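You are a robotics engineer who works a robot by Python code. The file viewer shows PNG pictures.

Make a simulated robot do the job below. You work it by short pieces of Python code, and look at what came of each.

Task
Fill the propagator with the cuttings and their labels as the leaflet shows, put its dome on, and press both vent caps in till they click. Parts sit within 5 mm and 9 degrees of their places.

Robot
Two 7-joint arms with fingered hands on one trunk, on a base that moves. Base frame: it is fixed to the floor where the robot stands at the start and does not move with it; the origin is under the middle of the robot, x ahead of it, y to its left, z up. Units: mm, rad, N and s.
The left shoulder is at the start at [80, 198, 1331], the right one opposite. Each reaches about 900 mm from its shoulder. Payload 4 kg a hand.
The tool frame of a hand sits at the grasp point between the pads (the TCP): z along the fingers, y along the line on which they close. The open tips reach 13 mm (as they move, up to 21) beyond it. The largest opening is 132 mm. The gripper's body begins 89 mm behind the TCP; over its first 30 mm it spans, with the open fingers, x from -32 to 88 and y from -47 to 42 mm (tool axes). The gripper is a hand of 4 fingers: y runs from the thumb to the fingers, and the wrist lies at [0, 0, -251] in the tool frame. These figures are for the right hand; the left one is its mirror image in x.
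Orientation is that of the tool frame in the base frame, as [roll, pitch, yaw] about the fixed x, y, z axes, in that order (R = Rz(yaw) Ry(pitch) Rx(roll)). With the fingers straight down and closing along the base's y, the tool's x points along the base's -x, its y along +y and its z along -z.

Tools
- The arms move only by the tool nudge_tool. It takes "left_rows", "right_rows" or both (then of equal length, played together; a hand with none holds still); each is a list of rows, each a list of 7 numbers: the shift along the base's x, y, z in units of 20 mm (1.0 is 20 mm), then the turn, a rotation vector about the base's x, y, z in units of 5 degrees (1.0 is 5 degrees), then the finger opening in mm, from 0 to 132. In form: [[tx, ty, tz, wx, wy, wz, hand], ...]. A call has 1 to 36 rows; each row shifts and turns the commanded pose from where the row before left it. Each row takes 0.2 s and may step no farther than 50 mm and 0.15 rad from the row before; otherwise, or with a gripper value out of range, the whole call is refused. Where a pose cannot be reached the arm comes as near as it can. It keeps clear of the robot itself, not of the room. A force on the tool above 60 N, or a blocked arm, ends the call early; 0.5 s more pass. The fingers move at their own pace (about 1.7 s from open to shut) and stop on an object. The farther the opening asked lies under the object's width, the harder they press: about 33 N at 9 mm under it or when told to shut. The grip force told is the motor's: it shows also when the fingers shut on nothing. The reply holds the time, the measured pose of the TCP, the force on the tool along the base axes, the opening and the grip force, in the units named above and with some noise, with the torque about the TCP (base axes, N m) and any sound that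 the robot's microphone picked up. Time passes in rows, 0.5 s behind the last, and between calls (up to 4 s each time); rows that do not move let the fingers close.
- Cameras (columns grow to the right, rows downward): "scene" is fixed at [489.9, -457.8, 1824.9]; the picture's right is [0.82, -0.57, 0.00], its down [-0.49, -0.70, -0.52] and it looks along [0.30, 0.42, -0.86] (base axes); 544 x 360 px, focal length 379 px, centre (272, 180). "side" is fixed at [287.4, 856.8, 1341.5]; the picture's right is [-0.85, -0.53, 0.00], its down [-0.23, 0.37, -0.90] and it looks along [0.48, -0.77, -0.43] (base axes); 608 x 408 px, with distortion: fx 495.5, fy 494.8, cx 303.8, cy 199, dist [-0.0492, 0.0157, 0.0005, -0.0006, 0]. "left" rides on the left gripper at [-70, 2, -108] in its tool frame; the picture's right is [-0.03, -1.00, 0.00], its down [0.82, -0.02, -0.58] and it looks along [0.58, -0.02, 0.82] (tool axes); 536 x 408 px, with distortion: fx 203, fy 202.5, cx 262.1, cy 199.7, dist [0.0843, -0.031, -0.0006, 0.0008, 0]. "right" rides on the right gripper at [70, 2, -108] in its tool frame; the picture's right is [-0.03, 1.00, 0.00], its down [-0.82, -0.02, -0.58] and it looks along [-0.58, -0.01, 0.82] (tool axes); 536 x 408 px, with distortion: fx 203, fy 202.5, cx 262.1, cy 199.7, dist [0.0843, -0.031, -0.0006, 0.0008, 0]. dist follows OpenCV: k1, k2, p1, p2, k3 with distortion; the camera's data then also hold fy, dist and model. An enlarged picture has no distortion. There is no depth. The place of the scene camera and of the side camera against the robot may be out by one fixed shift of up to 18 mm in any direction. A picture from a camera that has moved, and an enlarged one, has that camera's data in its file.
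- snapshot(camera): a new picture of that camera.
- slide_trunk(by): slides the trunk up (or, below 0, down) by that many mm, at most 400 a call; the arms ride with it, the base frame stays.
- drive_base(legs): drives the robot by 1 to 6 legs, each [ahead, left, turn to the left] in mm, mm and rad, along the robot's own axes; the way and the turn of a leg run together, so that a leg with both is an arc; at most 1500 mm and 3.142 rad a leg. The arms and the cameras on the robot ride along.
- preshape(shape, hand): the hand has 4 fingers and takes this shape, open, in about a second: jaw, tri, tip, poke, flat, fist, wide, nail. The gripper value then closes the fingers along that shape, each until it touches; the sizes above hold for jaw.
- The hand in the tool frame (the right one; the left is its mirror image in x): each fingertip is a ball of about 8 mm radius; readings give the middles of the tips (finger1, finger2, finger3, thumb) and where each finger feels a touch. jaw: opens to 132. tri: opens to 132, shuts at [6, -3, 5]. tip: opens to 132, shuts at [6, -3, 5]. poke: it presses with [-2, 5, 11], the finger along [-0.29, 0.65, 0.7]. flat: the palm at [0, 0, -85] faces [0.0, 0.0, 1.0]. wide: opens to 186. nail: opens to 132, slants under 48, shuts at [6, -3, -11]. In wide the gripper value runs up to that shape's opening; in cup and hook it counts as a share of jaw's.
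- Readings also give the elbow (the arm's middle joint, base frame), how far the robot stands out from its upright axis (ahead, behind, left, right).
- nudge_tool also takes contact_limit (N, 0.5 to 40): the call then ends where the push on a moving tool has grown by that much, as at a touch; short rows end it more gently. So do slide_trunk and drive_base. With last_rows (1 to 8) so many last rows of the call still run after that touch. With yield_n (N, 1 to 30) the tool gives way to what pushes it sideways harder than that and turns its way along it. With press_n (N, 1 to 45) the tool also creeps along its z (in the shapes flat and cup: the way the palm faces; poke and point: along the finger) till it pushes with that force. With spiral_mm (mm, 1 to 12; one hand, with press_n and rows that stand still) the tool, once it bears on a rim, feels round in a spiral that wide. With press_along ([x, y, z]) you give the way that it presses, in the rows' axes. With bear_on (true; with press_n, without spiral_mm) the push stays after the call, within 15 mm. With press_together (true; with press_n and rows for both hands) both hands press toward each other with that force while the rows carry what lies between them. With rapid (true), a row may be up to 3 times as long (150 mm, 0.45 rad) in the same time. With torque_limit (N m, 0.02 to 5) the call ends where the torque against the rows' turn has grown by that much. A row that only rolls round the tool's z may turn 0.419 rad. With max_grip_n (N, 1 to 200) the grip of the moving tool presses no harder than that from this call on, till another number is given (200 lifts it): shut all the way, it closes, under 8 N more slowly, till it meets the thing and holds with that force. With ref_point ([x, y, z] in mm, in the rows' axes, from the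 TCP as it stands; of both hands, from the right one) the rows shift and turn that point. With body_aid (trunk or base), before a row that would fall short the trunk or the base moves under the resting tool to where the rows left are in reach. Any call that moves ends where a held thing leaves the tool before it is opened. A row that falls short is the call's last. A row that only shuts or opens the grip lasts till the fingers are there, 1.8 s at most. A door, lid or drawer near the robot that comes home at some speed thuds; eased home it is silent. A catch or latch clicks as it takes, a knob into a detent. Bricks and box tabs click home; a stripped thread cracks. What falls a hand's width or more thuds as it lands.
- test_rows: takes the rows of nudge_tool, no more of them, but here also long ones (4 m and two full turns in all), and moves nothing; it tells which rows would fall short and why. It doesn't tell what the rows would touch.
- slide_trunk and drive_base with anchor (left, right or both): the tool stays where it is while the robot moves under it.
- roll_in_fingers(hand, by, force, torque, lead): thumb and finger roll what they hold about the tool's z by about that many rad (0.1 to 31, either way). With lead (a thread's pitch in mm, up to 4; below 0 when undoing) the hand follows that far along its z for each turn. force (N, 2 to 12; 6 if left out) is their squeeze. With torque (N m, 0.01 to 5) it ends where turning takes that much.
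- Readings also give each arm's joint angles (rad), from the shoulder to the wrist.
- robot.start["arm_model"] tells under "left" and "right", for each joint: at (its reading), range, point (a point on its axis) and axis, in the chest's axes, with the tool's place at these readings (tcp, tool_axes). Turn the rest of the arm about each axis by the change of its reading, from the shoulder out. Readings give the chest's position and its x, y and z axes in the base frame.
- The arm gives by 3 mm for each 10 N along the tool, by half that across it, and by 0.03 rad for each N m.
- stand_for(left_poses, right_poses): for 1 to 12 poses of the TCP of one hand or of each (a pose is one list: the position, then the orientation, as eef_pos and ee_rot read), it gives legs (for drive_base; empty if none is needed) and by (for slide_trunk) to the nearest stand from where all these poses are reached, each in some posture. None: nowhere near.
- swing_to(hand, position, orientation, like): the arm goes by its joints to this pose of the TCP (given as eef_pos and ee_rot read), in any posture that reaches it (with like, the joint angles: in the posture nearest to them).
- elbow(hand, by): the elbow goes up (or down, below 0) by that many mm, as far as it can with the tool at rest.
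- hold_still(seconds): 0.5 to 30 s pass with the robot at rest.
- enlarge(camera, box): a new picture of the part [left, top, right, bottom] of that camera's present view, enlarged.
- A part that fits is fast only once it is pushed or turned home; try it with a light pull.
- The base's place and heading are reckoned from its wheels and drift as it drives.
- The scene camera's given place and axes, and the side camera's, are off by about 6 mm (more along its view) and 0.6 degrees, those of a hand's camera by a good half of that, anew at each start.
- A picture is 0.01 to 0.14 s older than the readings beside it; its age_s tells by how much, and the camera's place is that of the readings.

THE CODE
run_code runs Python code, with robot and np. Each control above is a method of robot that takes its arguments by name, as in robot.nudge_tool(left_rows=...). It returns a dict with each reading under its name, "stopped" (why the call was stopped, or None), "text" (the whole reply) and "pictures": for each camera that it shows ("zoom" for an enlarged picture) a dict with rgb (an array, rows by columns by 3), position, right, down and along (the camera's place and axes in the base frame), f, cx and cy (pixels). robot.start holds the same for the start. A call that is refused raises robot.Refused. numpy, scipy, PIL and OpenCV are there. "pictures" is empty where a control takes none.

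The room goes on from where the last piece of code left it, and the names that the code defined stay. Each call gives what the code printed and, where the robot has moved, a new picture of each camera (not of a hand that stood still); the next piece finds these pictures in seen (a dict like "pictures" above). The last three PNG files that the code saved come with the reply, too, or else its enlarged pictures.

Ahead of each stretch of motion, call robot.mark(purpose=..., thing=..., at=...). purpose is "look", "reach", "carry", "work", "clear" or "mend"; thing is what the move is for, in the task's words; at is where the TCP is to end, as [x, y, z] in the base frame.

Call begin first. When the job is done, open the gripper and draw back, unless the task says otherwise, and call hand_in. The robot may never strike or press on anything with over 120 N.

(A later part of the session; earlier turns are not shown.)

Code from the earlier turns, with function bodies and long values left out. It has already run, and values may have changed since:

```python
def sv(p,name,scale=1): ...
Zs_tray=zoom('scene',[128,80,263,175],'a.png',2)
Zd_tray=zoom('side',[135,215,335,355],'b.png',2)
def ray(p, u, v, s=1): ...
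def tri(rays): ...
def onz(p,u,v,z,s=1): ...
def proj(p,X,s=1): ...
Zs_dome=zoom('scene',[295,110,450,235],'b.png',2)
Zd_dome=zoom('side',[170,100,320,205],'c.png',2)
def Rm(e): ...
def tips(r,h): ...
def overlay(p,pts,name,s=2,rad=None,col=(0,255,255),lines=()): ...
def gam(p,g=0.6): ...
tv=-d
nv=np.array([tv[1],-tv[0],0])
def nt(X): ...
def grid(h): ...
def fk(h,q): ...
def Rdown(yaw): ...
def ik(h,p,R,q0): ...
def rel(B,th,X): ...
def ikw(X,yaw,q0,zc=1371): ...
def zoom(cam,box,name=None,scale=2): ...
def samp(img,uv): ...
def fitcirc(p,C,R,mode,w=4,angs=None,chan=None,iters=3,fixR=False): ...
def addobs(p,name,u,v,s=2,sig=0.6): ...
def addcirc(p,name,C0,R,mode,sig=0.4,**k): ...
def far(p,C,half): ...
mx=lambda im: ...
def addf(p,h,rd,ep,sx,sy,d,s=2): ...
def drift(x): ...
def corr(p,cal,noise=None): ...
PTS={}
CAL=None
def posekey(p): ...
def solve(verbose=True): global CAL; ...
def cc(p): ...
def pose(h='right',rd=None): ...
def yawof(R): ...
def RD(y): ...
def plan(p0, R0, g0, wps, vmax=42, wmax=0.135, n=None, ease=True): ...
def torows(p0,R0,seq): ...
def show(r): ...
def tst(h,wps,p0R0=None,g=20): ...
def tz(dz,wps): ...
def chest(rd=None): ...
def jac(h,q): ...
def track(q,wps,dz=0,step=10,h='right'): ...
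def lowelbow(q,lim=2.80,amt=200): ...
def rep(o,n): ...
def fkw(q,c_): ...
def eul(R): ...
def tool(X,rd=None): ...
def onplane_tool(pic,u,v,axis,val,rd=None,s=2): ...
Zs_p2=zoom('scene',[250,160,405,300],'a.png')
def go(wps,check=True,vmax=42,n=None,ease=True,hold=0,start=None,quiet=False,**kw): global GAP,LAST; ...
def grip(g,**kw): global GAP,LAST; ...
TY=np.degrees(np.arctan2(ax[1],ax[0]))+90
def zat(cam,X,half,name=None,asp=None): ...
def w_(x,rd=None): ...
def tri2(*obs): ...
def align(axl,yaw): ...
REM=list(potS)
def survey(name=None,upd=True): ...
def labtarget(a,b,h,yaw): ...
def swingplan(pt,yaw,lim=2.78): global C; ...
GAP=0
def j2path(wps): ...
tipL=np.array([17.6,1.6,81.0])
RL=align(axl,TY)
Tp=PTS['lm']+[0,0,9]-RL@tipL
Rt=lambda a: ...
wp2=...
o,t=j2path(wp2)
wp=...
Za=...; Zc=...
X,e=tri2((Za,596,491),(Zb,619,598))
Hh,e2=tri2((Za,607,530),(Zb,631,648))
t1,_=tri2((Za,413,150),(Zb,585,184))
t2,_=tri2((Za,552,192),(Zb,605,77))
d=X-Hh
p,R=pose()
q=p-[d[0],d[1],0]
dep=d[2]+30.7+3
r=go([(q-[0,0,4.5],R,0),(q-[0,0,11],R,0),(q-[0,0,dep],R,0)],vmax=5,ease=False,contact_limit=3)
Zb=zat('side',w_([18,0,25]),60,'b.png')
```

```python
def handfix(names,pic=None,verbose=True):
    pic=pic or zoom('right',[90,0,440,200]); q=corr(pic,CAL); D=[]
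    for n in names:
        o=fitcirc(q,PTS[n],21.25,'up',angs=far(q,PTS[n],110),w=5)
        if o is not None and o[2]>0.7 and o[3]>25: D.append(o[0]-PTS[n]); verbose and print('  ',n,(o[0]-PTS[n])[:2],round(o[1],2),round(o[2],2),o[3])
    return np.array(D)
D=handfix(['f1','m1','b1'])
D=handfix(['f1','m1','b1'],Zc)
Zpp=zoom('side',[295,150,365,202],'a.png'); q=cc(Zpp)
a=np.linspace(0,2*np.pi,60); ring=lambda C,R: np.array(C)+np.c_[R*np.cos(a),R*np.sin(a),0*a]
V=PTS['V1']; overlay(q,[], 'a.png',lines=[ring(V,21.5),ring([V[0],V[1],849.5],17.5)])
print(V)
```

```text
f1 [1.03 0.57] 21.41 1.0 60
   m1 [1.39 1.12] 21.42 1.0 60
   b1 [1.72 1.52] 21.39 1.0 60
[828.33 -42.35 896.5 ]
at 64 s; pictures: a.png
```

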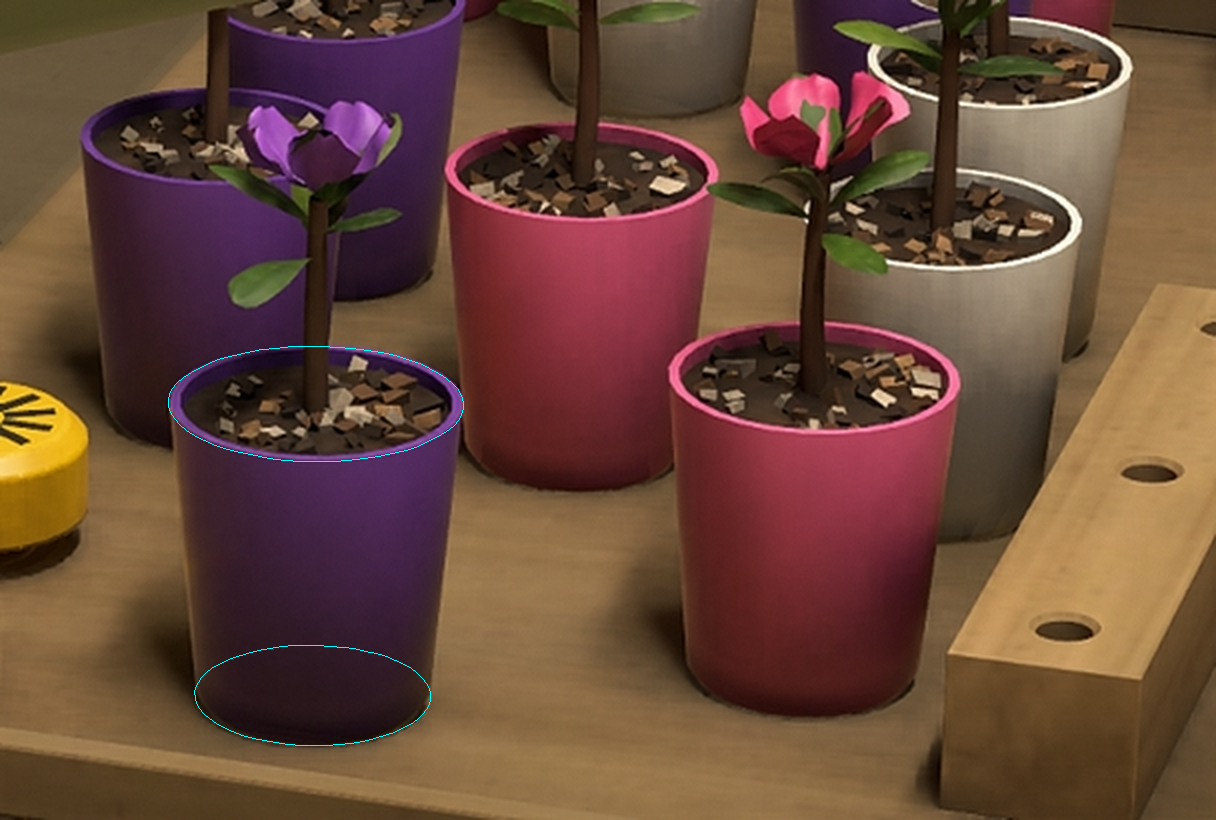

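```python
solve(False)
Zs_dm=zoom('scene',[295,110,450,235]); 
dc=[tri2((Zs_dome,*a),(Zd_dome,*b))[0] for a,b in zip([(163,250),(415,5),(910,298),(680,603)],[(790,432),(136,350),(530,101),(1084,155)])]
hc=np.mean([PTS[k] for k in ['h1','h2','h3','h4']],0); vc=(PTS['vent1']+PTS['vent2'])/2; va=PTS['vent1']-PTS['vent2']; DY=np.degrees(np.arctan2(va[1],va[0]))
print(np.array(dc),hc,vc,DY,np.linalg.norm(va))
dl=np.array([np.cos(np.radians(DY)),np.sin(np.radians(DY)),0]); ds=np.array([dl[1],-dl[0],0])
print(np.array([[(c-vc)@dl,(c-vc)@ds] for c in dc]))
q=cc(Zs_p2); o=fitcirc(q,PTS['P1'],20.7,'ridge',chan=mx,w=3); PTS['P1']=np.r_[o[0][:2],PTS['P2'][2]]; print(PTS['P1'])
TL=np.array([np.cos(np.radians(TY)),np.sin(np.radians(TY)),0]); TS=np.array([TL[1],-TL[0],0])   # along the tray (to the left), across (to the back)
tc=[tri2((Zs_tray,*a),(Zd_tray,*b))[0] for a,b in zip([(357,33),(984,220),(760,641),(82,411)],[(113,655),(347,45),(1038,39),(1085,640)])]
TC=np.mean(tc,0); print(TC,np.array([[(c-TC)@TL,(c-TC)@TS] for c in tc]), (PTS['m4']-TC)@TL,(PTS['m4']-TC)@TS,(PTS['lm']-TC)@TL)
GT=[6,15.4,30,50,74]; PIPy=[37.6,43.7,52,59,62]; PIPz=[-40.2,-40.8,-43,-46,-50]; DIPy=[22.6,31.5,44.5,60,72]; DIPz=[-10.5,-9.6,-11.5,-14,-17]
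def handpts(g):
    y=g/2+8; I=lambda v: np.interp(y,GT,v); ch=np.array([[y,6.5],[I(DIPy),I(DIPz)],[I(PIPy),I(PIPz)],[32,-86]]); P=[];Rr=[]
    for a_,b_ in zip(ch[:-1],ch[1:]):
        for f in np.linspace(0,1,6,endpoint=False):
            c=a_+(b_-a_)*f
            for sx in(-18,18):
                for sy in(-1,1): P.append([sx,sy*c[0],c[1]]); Rr.append(8.3 if c[1]>-5 else 9.3)
    for x in (-15,15):
        for y_ in(-25,0,25): P.append([x,y_,-108]); Rr.append(22)
    P+=[[72,2,-108],[45,0,-108],[-50,0,-108]]; Rr+=[20,10,18]
    return np.array(P,float),np.array(Rr)
def sd_box(P,c,ax,half):
    q=np.abs((P-c)@ax.T)-half; return np.linalg.norm(np.maximum(q,0),axis=1)+np.minimum(q.max(1),0)
def sd_cyl(P,c,r,z0,z1):
    q=np.c_[np.linalg.norm(P[:,:2]-c[:2],axis=1)-r,np.abs(P[:,2]-(z0+z1)/2)-(z1-z0)/2]; return np.linalg.norm(np.maximum(q,0),axis=1)+np.minimum(q.max(1),0)
PLACED={}; DOME_HOME=True
def clear(P,Rr,skip=(),rem=None,placed=None,leaves=False):
    out={}; Z=np.array([0,0,1.])
    plants={n:PTS[n] for n in (REM if rem is None else rem)}; plants.update({h:np.r_[PTS[h][:2],890] for h in (PLACED if placed is None else placed)})
    for n,c in plants.items():
        if n in skip: continue
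        d=np.minimum(sd_cyl(P,c,21.5,c[2]-47,c[2]),np.minimum(sd_cyl(P,c,13,c[2]+37,c[2]+48),sd_cyl(P,c,20 if leaves else 5,c[2]+15,c[2]+38))); out[n]=(d-Rr).min()
    for n in ['lf','lm','lb']: out[n]=(sd_box(P,np.r_[PTS[n][:2],915],np.array([TL,TS,Z]),[16,3,12])-Rr).min()
    if DOME_HOME: out['dome']=(sd_box(P,np.r_[vc[:2],895],np.array([dl,ds,Z]),[148,110,46])-Rr).min(); out['handle']=(sd_box(P,np.r_[vc[:2],953],np.array([dl,ds,Z]),[30,8,13])-Rr).min()
    out['green']=(sd_box(P,np.array([1049,-347,965.])+150*nv-200*tv,np.array([nv,tv,Z]),[150,200,12])-Rr).min()
    if 'rim' not in skip:
        for s in(-1,1): out['rim%d'%s]=min((sd_box(P,np.r_[TC[:2],862]+s*151*TL,np.array([TL,TS,Z]),[2.5,115,22.5])-Rr).min(),(sd_box(P,np.r_[TC[:2],862]+s*112.5*TS,np.array([TL,TS,Z]),[153,2.5,22.5])-Rr).min())
    k=min(out,key=out.get); return out[k],k
def yawscan(n,rem,g=44,leaves=False):
    H,Rr=handpts(g); res=[]
    for y in range(-20,160,5):
        res.append((min([clear(np.r_[PTS[n][:2],z]+H@RD(y).T,Rr,skip=(n,),rem=rem,leaves=leaves) for z in(898,912,930)]),y))
    return res
rem=list(REM)
for n in ['P1','P2','P4','P3','W1','W2','W4','W3','V1','V2','V3','V4']:
    res=yawscan(n,rem); print(n,' '.join('%d:%d'%(y,c[0]) for c,y in res if y%10==0), max(res)); rem.remove(n)
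```

```text
[[ 926.28   -8.48  938.09]
 [1136.93   43.81  936.85]
 [1209.77 -236.57  939.  ]
 [ 999.74 -292.13  939.08]] [1067.94 -122.81  965.56] [1068.22 -122.49  940.27] 104.14874577236164 179.43557418253292
[[ 145.25 -109.76]
 [ 144.46  107.28]
 [-145.22  109.38]
 [-147.75 -107.87]]
[771.59 -90.55 896.32]
[741.07 319.42 882.8 ] [[ 152.52  115.56]
 [-151.87  115.04]
 [-153.23 -115.52]
 [ 152.58 -115.09]] -110.89641333297799 -0.2093189315712185 128.63058537104496
P1 -20:-4 -10:-9 0:-7 10:0 20:-5 30:-9 40:-6 50:0 60:4 70:10 80:10 90:5 100:0 110:-2 120:0 130:6 140:0 150:-2 ((np.float64(10.840347460217853), 'P2'), 75)
P2 -20:0 -10:4 0:8 10:12 20:15 30:9 40:4 50:-1 60:-6 70:-8 80:-14 90:-14 100:-10 110:-10 120:-14 130:-14 140:-8 150:-5 ((np.float64(15.626501394421755), 'V3'), 20)
P4 -20:-13 -10:-14 0:-11 10:-5 20:-12 30:-14 40:-10 50:-8 60:-3 70:0 80:-4 90:-11 100:-12 110:-10 120:-6 130:-12 140:-12 150:-9 ((np.float64(-0.559558028181363), 'W4'), 70)
P3 -20:-20 -10:-15 0:-8 10:0 20:1 30:-3 40:-6 50:-12 60:-12 70:-5 80:-7 90:-12 100:-13 110:-21 120:-20 130:-15 140:-13 150:-20 ((np.float64(3.773938478447615), 'dome'), 15)
W1 -20:2 -10:-2 0:-6 10:-3 20:3 30:-4 40:-6 50:-2 60:2 70:7 80:13 90:18 100:24 110:30 120:24 130:18 140:13 150:7 ((np.float64(30.538031918906224), 'W2'), 110)
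W2 -20:6 -10:1 0:-3 10:-8 20:-12 30:-10 40:-2 50:-9 60:-12 70:-9 80:-4 90:0 100:5 110:11 120:17 130:23 140:18 150:12 ((np.float64(23.414813387325513), 'V4'), 130)
W4 -20:19 -10:18 0:21 10:25 20:31 30:37 40:43 50:49 60:52 70:46 80:40 90:33 100:28 110:23 120:20 130:18 140:21 150:23 ((np.float64(52.025295608306735), 'V4'), 60)
W3 -20:25 -10:20 0:14 10:9 20:3 30:0 40:-6 50:-11 60:-7 70:0 80:-7 90:-11 100:-6 110:0 120:3 130:9 140:14 150:20 ((np.float64(25.858073870910108), 'V3'), -20)
V1 -20:47 -10:40 0:35 10:32 20:31 30:32 40:37 50:32 60:31 70:32 80:35 90:38 100:40 110:40 120:38 130:39 140:41 150:46 ((np.float64(49.61545542005389), 'dome'), 155)
V2 -20:-1 -10:-9 0:-10 10:-3 20:-3 30:-10 40:-9 50:-2 60:-3 70:-6 80:-8 90:-8 100:-6 110:-6 120:-8 130:-8 140:-6 150:-2 ((np.float64(0.8028706021464842), 'V3'), 15)
V3 -20:1 -10:7 0:15 10:23 20:22 30:14 40:6 50:0 60:-4 70:-7 80:-9 90:-9 100:-7 110:-7 120:-9 130:-9 140:-7 150:-3 ((np.float64(26.85277093829681), 'dome'), 15)
V4 -20:84 -10:91 0:92 10:91 20:91 30:93 40:90 50:83 60:79 70:75 80:74 90:74 100:75 110:75 120:73 130:74 140:76 150:79 ((np.float64(93.78935223583902), 'dome'), -5)
at 64 s; pictures: 244_zoom.png
```

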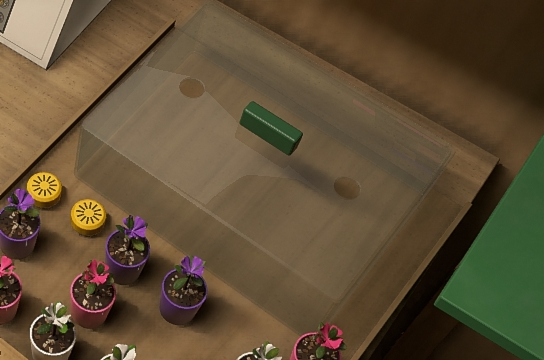

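```python
def potpts():
    P=[];Rr=[]
    for z,r_ in [(5,21.5),(18,20),(31,19),(43,18)]:
        for a_ in np.linspace(0,2*np.pi,10,endpoint=False): P.append([(r_-5.5)*np.cos(a_),(r_-5.5)*np.sin(a_),z]); Rr.append(5.5)
    return np.array(P),np.array(Rr)
def pathclear(wps,held=False,skip=(),start=None,g0=None):
    p0,R0=start or pose(); W=[(np.array(p,float),RD(y) if np.isscalar(y) else y,g) for p,y,g in wps]
    seq=plan(p0,R0,GAP if g0 is None else g0,W,n=70,ease=False); worst=(999,'',None); sh=999
    for p,R,g in seq:
        H,Rr=handpts(30 if held else g)
        if held: a_,b_=potpts(); H=np.r_[H,a_]; Rr=np.r_[Rr,b_]
        c,k=clear(p+H@R.T,Rr,skip=skip)
        if c<worst[0]: worst=(round(float(c),1),k,p.round(0).tolist())
        w=p+R@np.array([0,0,-251.]); n_=nt(w)[0,0]
        sh=min(sh,max(343-(n_+48),1300-(w[2]+56)))
    return worst,round(float(sh))
def j2min(wps):
    o,t=j2path(wps); b=[x[2] for x in o if 0.05<x[1]<1.0]
    return (min(b) if b else 0),max(abs(x[4]) for x in o),t[:160]
Z=survey()
robot.mark(purpose='clear',thing='white label',at=(pose()[0]+[0,0,30]).tolist())
grip(16)
p,R=pose(); c=PTS['P1']
wp=[(p+[0,0,27],R,16),([690,380,975],120,24),([775,150,988],98,44),([782,-30,984],80,44),([c[0],c[1],968],75,44)]
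print(pathclear(wp,skip=('lm',)),j2min(wp))
robot.mark(purpose='reach',thing='pink cutting',at=[c[0],c[1],898])
r=go(wp)
Zc=zoom('right',[120,30,420,260],'c.png'); Zb=zat('side',w_([0,0,10]),100,'b.png'); Za=zoom('scene',[128,70,263,175],'a.png')
```

```text
survey {'P1': (0.2, 0.96), 'V1': (0.1, 0.83), 'V2': (0.1, 0.95), 'V3': (0.5, 0.96), 'P2': (0.1, 0.96), 'W1': (0.1, 1.0), 'W2': (0.1, 0.96), 'V4': (0.3, 0.86), 'W3': (0.1, 0.98), 'P3': (0.3, 0.95), 'P4': (0.1, 0.98), 'W4': (0.1, 1.0)}
stop None t 65.9 pos [655.2 445.1 921.2] yaw 124.1 tilt [ 3.6  -3.23] F [0.1, -0.6, 0.2] T [-0.01, 0.01, 0.02] gap 17.0 0.0
    right_mean force: [0.03, -0.19, 0.23]
    right_fingertips: [[18.5, 15.8, 4.9], [-17.7, 15.4, 4.7], [-18.0, -16.2, 5.4], [19.1, -15.4, 5.5]]
    right_joint angles: [-0.644, 0.675, -0.007, 0.983, 2.361, 2.077, -0.023]
    right joints allow a turn about the tool's z of: [2.967, -2.967]
    stops so far: 1
((3.4, 'lm', [655.0, 445.0, 930.0]), 118) (-0.47, 1.01, 'every row is in reach')
stop None t 70.4 pos [772.5 -90.3 969.6] yaw 75.3 tilt [-0.1  -0.03] F [0.6, 1.0, -0.8] T [0.01, -0.03, 0.01] gap 45.4 0.1
    right_fingertips: [[17.8, 29.9, 4.9], [-18.2, 29.5, 4.5], [-17.9, -30.2, 4.9], [19.9, -29.5, 5.1]]
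    right_joint angles: [0.726, -0.464, 0.7, 1.789, 1.962, 2.735, -1.012]
    right joints allow a turn about the tool's z of: [4.014, -1.92]
    stops so far: 1
   err [0.91 0.25 1.6 ] 16 rows
at 70 s; pictures: scene, right, side, c.png, b.png, a.png
```

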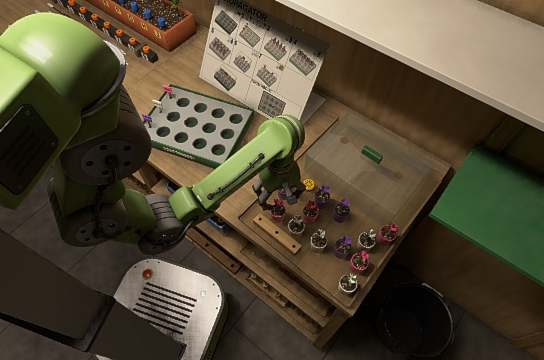

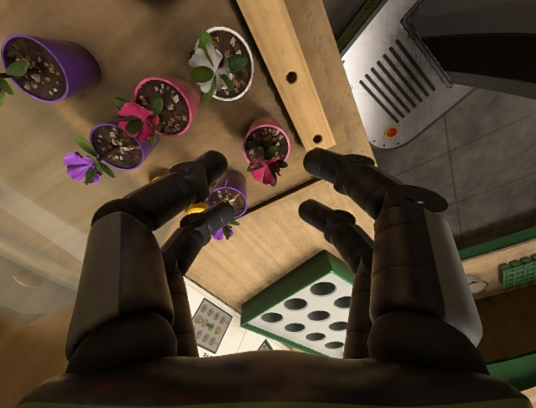

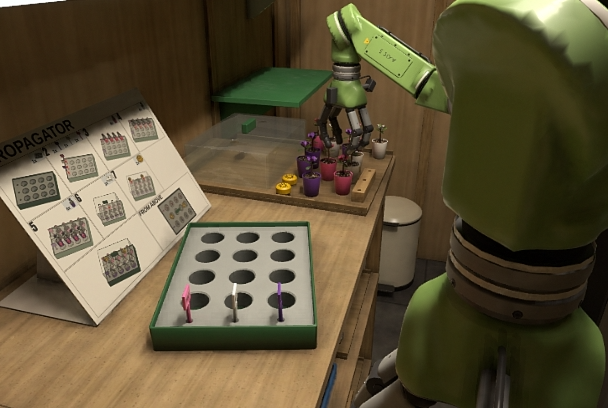

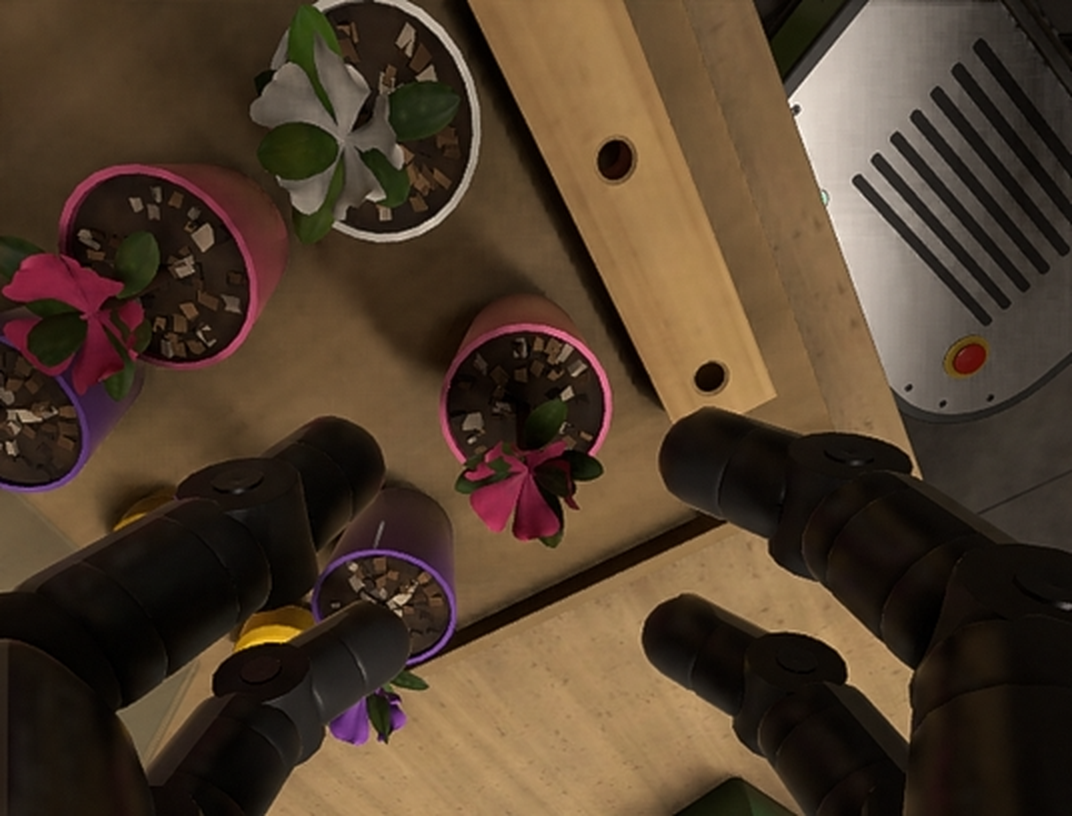

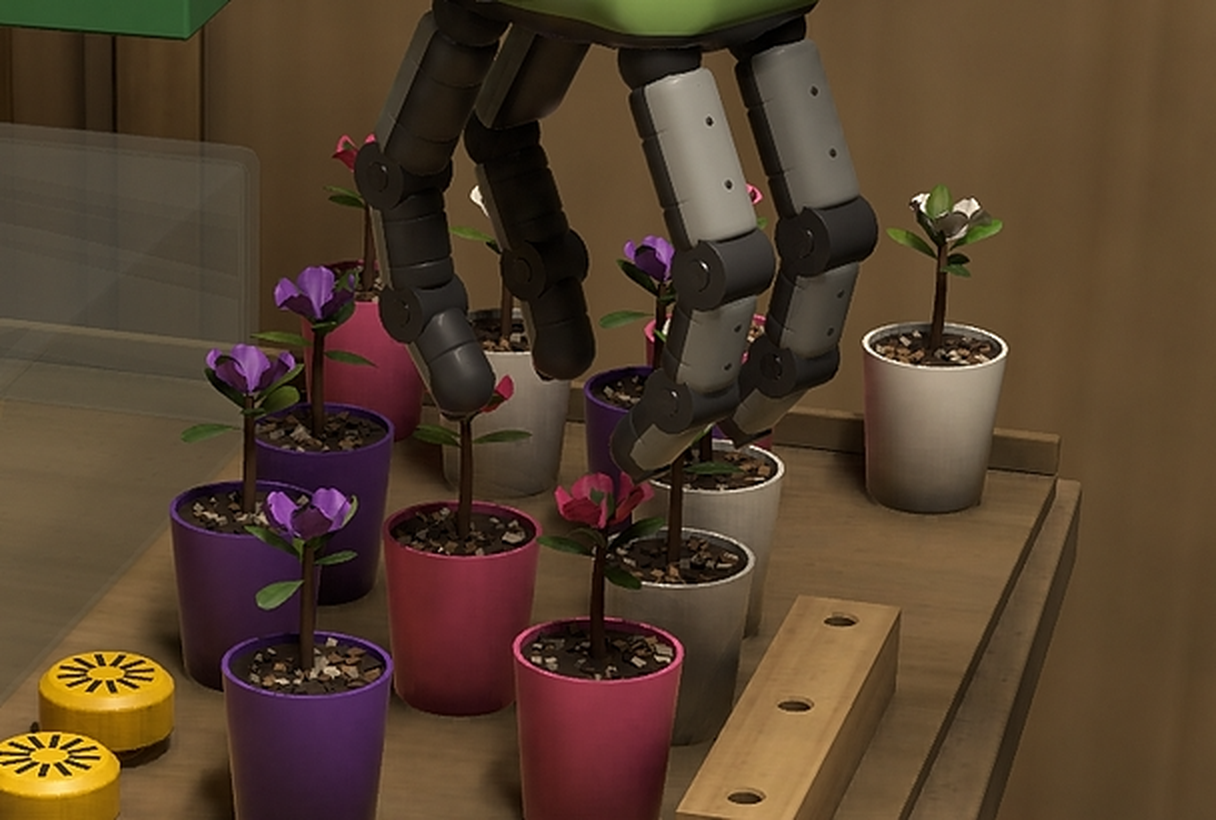

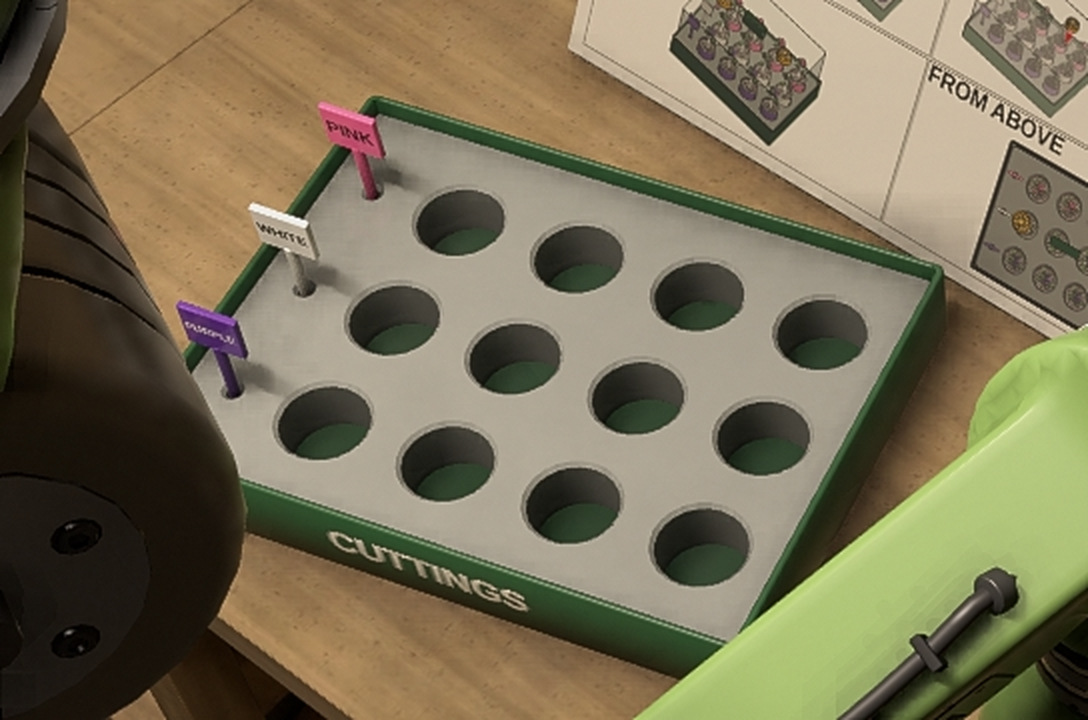

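```python
for n,uv in dict(PIPa=(377,176),DIPa=(399,316),PIPb=(696,274),DIPb=(670,407)).items(): print(n,onplane_tool(Zb,*uv,0,-27))
def potfix(n,pic=None):
    pic=pic or zoom('right',[190,80,340,200]); q=corr(pic,CAL)
    o=fitcirc(q,PTS[n],20.7,'ridge',chan=mx,w=4)
    print('potfix',n,(o[0]-PTS[n])[:2],'R %.2f'%o[1],'inl %.2f'%o[2],o[3],'tool',tool(o[0])[0]); return o
o=potfix('P1')
c=np.r_[o[0][:2],898]; assert o[2]>0.7 and np.linalg.norm(c[:2]-PTS['P1'][:2])<4
r=go([(c+[0,0,35],75,44),(c+[0,0,12],75,44),(c,75,44)],vmax=20)
Zb=zat('side',w_([0,0,10]),60,'b.png')
assert abs(r['right_contact_force'][2])<3 and 'right_touch' not in r['text']
r=grip(0,max_grip_n=10)
Zc=zoom('right',[170,100,360,260],'c.png'); Za=zat('side',w_([0,0,10]),60,'a.png')
```

```text
PIPa [-27.  -53.5 -43.3]
DIPa [-27.   -45.08  -9.5 ]
PIPb [-27.    50.76 -43.26]
DIPb [-27.    44.67  -9.38]
potfix P1 [ 0.59 -1.  ] R 20.54 inl 0.98 51 tool [ 1.22 -0.13 73.29]
stop None t 71.9 pos [772.5 -91.7 897.8] yaw 74.7 tilt [0.1  0.27] F [-0.6, -0.3, 0.9] T [0.01, -0.01, 0.02] gap 45.4 0.1
    right_fingertips: [[17.8, 29.9, 4.9], [-18.2, 29.5, 4.5], [-17.9, -30.2, 4.9], [19.9, -29.5, 5.1]]
    right_joint angles: [0.737, -0.361, 0.405, 1.796, 2.29, 2.327, -0.689]
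    right joints allow a turn about the tool's z of: [3.665, -2.443]
    stops so far: 1
   err [ 0.32 -0.15 -0.2 ] 6 rows
stop None t 73.4 pos [772.3 -92.1 897.4] yaw 74.7 tilt [0.1  0.27] F [0.0, 0.1, 0.1] T [-0.01, -0.02, -0.03] gap 25.4 7.2
    right_mean force: [-0.22, 0.13, 0.03]
    right_fingertips: [[18.1, 17.8, 4.4], [-18.4, 18.9, 3.5], [-18.1, -20.2, 5.3], [18.8, -19.1, 5.1]]
    right_touch: [[13.4, 13.6, 4.1], [-14.0, 15.4, 3.9], [-14.1, -16.3, 4.6], [14.4, -14.5, 3.6]]
    right_joint angles: [0.738, -0.363, 0.403, 1.796, 2.293, 2.321, -0.689]
    right joints allow a turn about the tool's z of: [3.665, -2.443]
    stops so far: 1
at 73 s; pictures: scene, right, side, b.png, c.png, a.png
```

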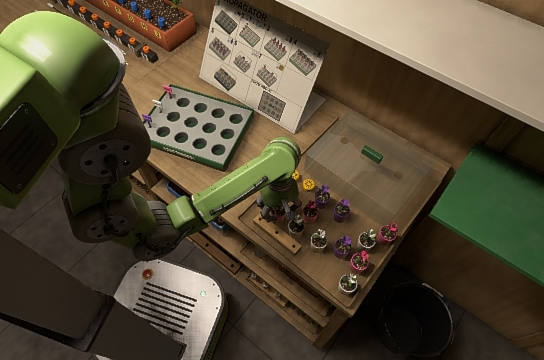

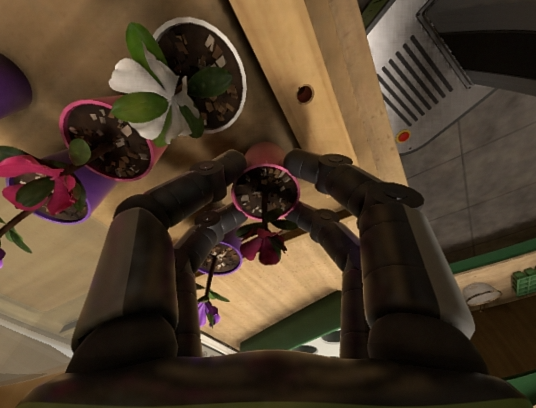

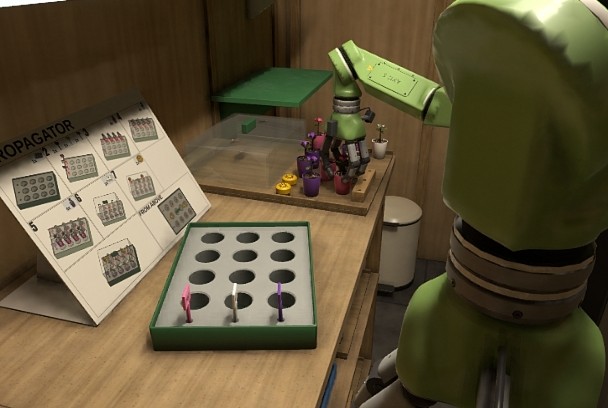

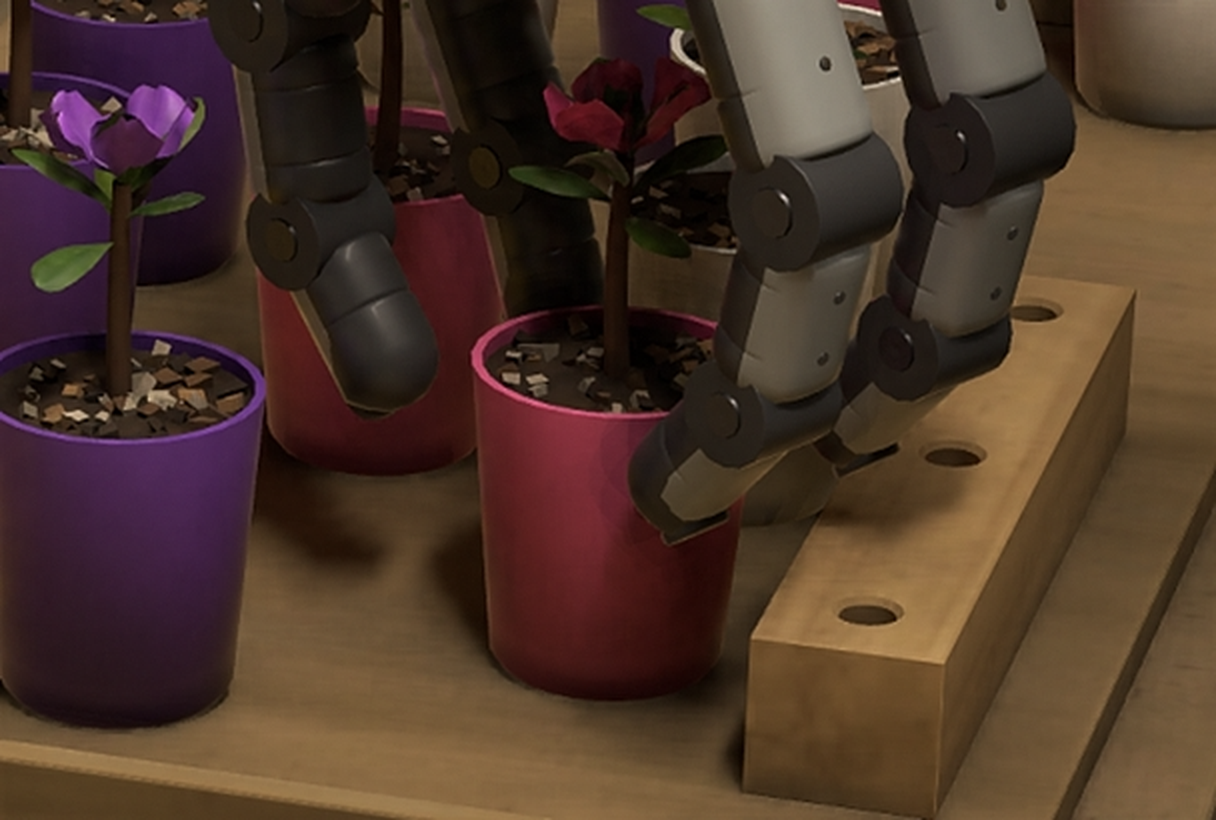

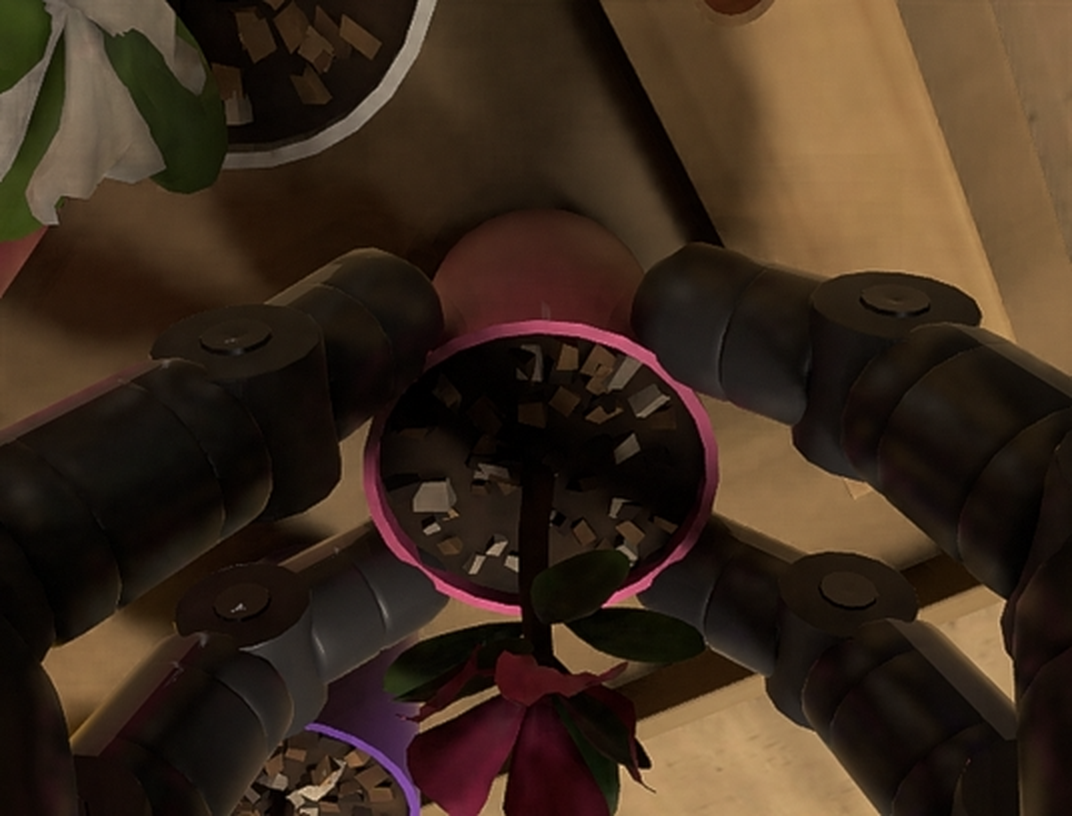

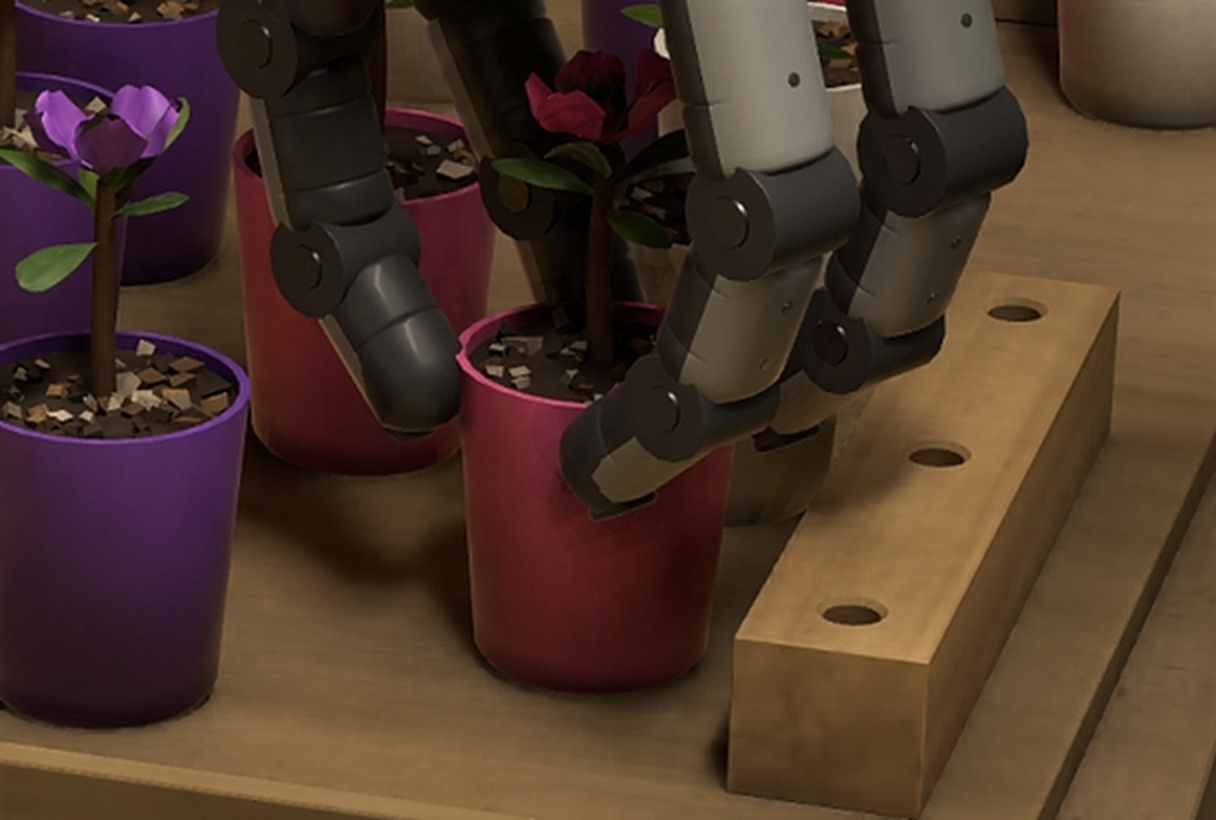

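```python
DIPz=[-10.5,-9.6,-9.5,-13,-17]; DIPy=[22.6,31.5,44.9,60,72]
def inhand(pic=None):
    pic=pic or zoom('right',[200,130,330,240]); q=corr(pic,CAL); p,R=pose()
    t=dict(q); t['position']=R.T@(q['position']-p)
    for k in('right','down','along'): t[k]=R.T@q[k]
    o=fitcirc(t,[0.5,0,1.0],20.7,'ridge',chan=mx,w=4)
    s=20.7/o[1]; X=t['position']+(o[0]-t['position'])*s
    print('inhand',o[0],'R %.2f inl %.2f'%(o[1],o[2]),'scaled',X); return o[0],X
def handpts_g(g): return handpts(g)
ZH=931
def carry(n,h,via,yaw=None,lift=None):
    yaw=TY if yaw is None else yaw
    p,R=pose(); H=np.r_[PTS[h][:2],ZH]
    wp=[(p+[0,0,lift],R,0)]+[(v,y,0) for v,y in via]+[(H,yaw,0)]
    return wp
REM.remove('P1'); inhand()
H=np.r_[PTS['b1'][:2],ZH]
wp=carry('P1','b1',[([770,-30,964],84),([772,170,968],104),(H-40*TL+[0,0,24],TY-2)],lift=42)
print(pathclear(wp,held=True),j2min(wp))
robot.mark(purpose='carry',thing='pink cutting',at=[*PTS['b1'][:2],891])
r=go(wp)
Zc=zoom('right',[100,0,430,250],'c.png'); Zb=zat('side',w_([0,0,30]),70,'b.png'); inhand(); handfix(['b1','b2','m1','m2'],Zc)
```

```text
inhand [-1.74  0.03  1.  ] R 20.60 inl 0.94 scaled [-2.08  0.03  1.51]
((10.3, 'lb', [751.0, 423.0, 931.0]), 58) (-0.46, 0.91, 'every row is in reach')
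stop None t 77.1 pos [750.5 424.3 928.6] yaw 123.8 tilt [ 0.19 -0.22] F [0.3, 0.4, -0.8] T [0.0, 0.0, 0.01] gap 24.3 9.7
    right_fingertips: [[18.3, 17.4, 5.1], [-17.6, 18.1, 3.5], [-18.1, -20.2, 5.3], [19.3, -18.9, 3.1]]
    right_touch: [[14.1, 12.8, 4.2], [-15.5, 14.2, 3.9], [-15.4, -15.8, 3.8], [14.8, -15.2, 3.5]]
    right_joint angles: [-0.436, 0.693, 0.059, 0.878, 2.478, 1.997, -0.176]
    right joints allow a turn about the tool's z of: [3.142, -2.793]
    stops so far: 1
   err [-0.39  1.13 -2.4 ] 16 rows
inhand [-0.75 -2.6   1.  ] R 21.41 inl 0.83 scaled [ 1.6  -2.58 -2.5 ]
   b2 [0.66 1.4 ] 21.24 1.0 60
   m1 [0.78 0.92] 21.14 1.0 29
   m2 [0.84 1.26] 21.24 1.0 60
at 77 s; pictures: scene, right, side, c.png, b.png
```

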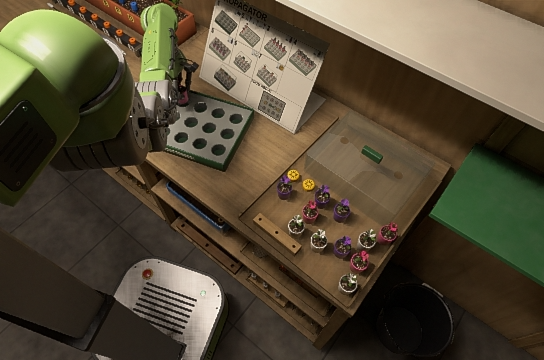

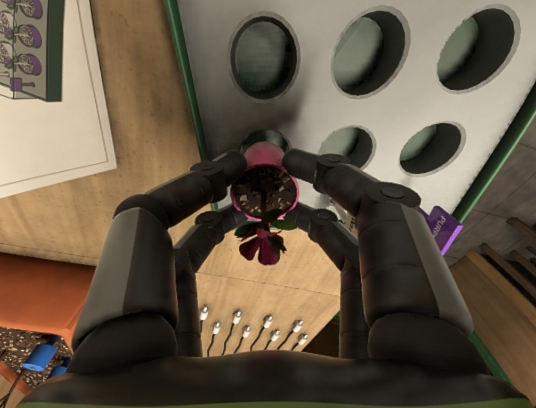

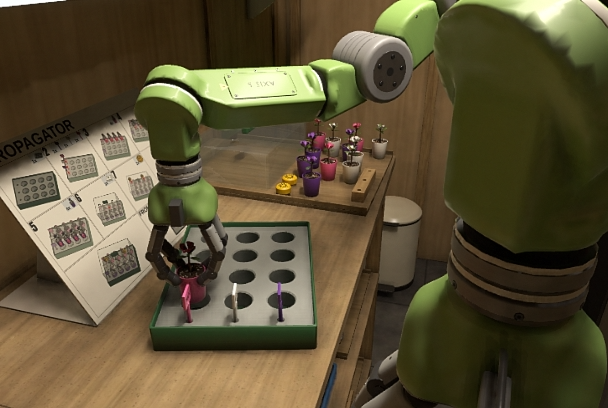

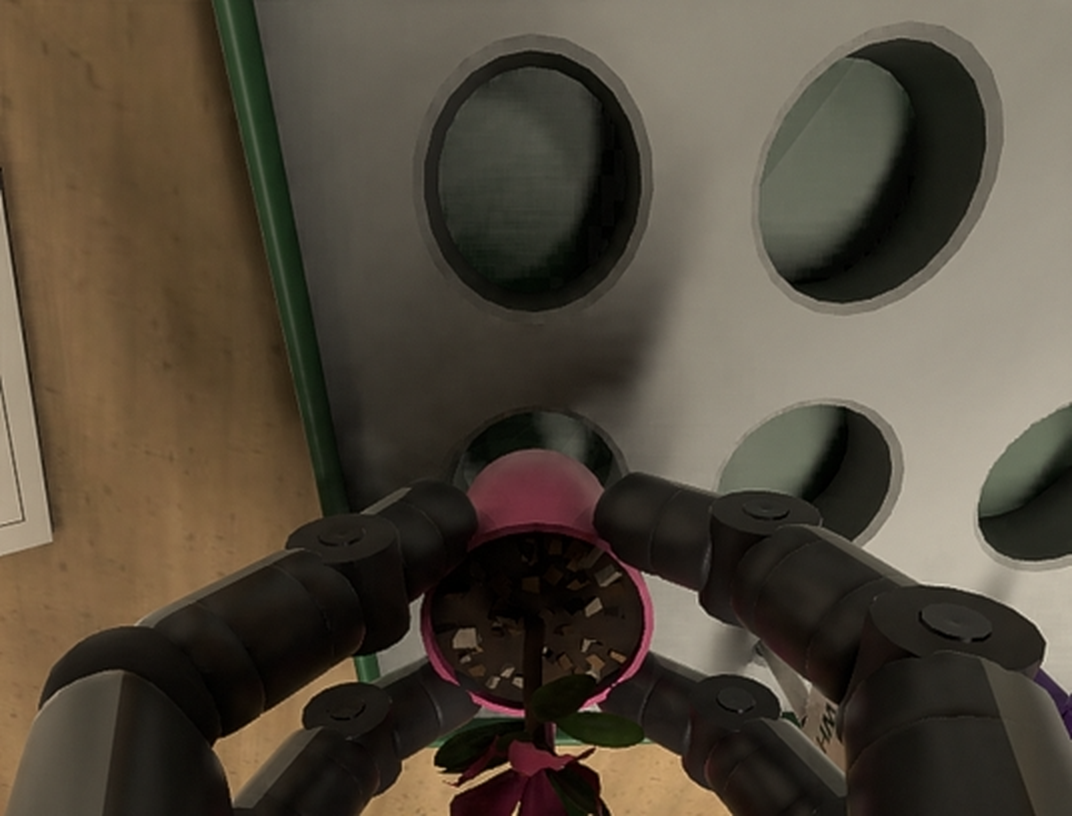

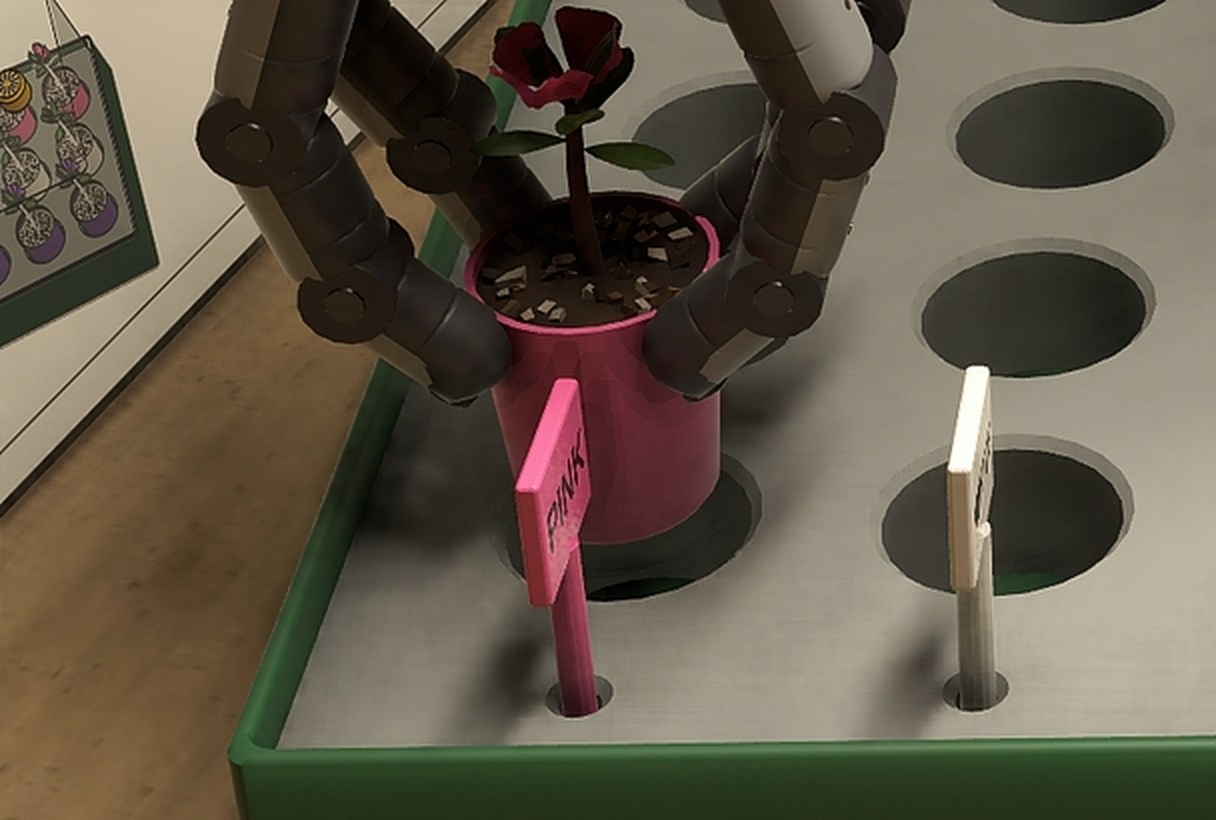

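```python
p,R=pose(); q=p+[0.6,-0.9,0]; q[2]=887
r=go([([q[0],q[1],p[2]-6],TY,0),(q,TY,0)],vmax=5,ease=False,contact_limit=3)
Zc=zoom('right',[100,0,430,250],'c.png'); Zb=zat('side',w_([0,0,10]),60,'b.png')
```

```text
stop stopped in row 9 (right hand): the force on the tool changed by as much as was asked; the commanded pose now lies on the row's line, as far along as the tool got t 79.7 pos [751.7 422.3 890.6] yaw 123.8 tilt [ 0.12 -0.12] F [-0.8, -1.1, 0.5] T [-0.03, 0.03, -0.02] gap 24.3 10.3
    right_fingertips: [[18.3, 17.4, 5.1], [-17.6, 18.1, 3.5], [-17.8, -19.2, 4.9], [19.1, -18.4, 3.7]]
    right_touch: [[15.2, 12.3, 4.4], [-15.0, 14.5, 4.2], [-14.6, -16.0, 4.1], [15.3, -15.0, 4.1]]
    right_joint angles: [-0.433, 0.744, -0.021, 0.782, 2.571, 1.815, -0.087]
    right joints allow a turn about the tool's z of: [2.967, -2.967]
    stops so far: 1
    stopped in row 9 (right hand): the force on the tool changed by as much as was asked; the commanded pose now lies on the row's line, as far along as the tool got
   err [ 0.6 -1.1  3.6] 9 rows
at 80 s; pictures: scene, right, side, c.png, b.png
```

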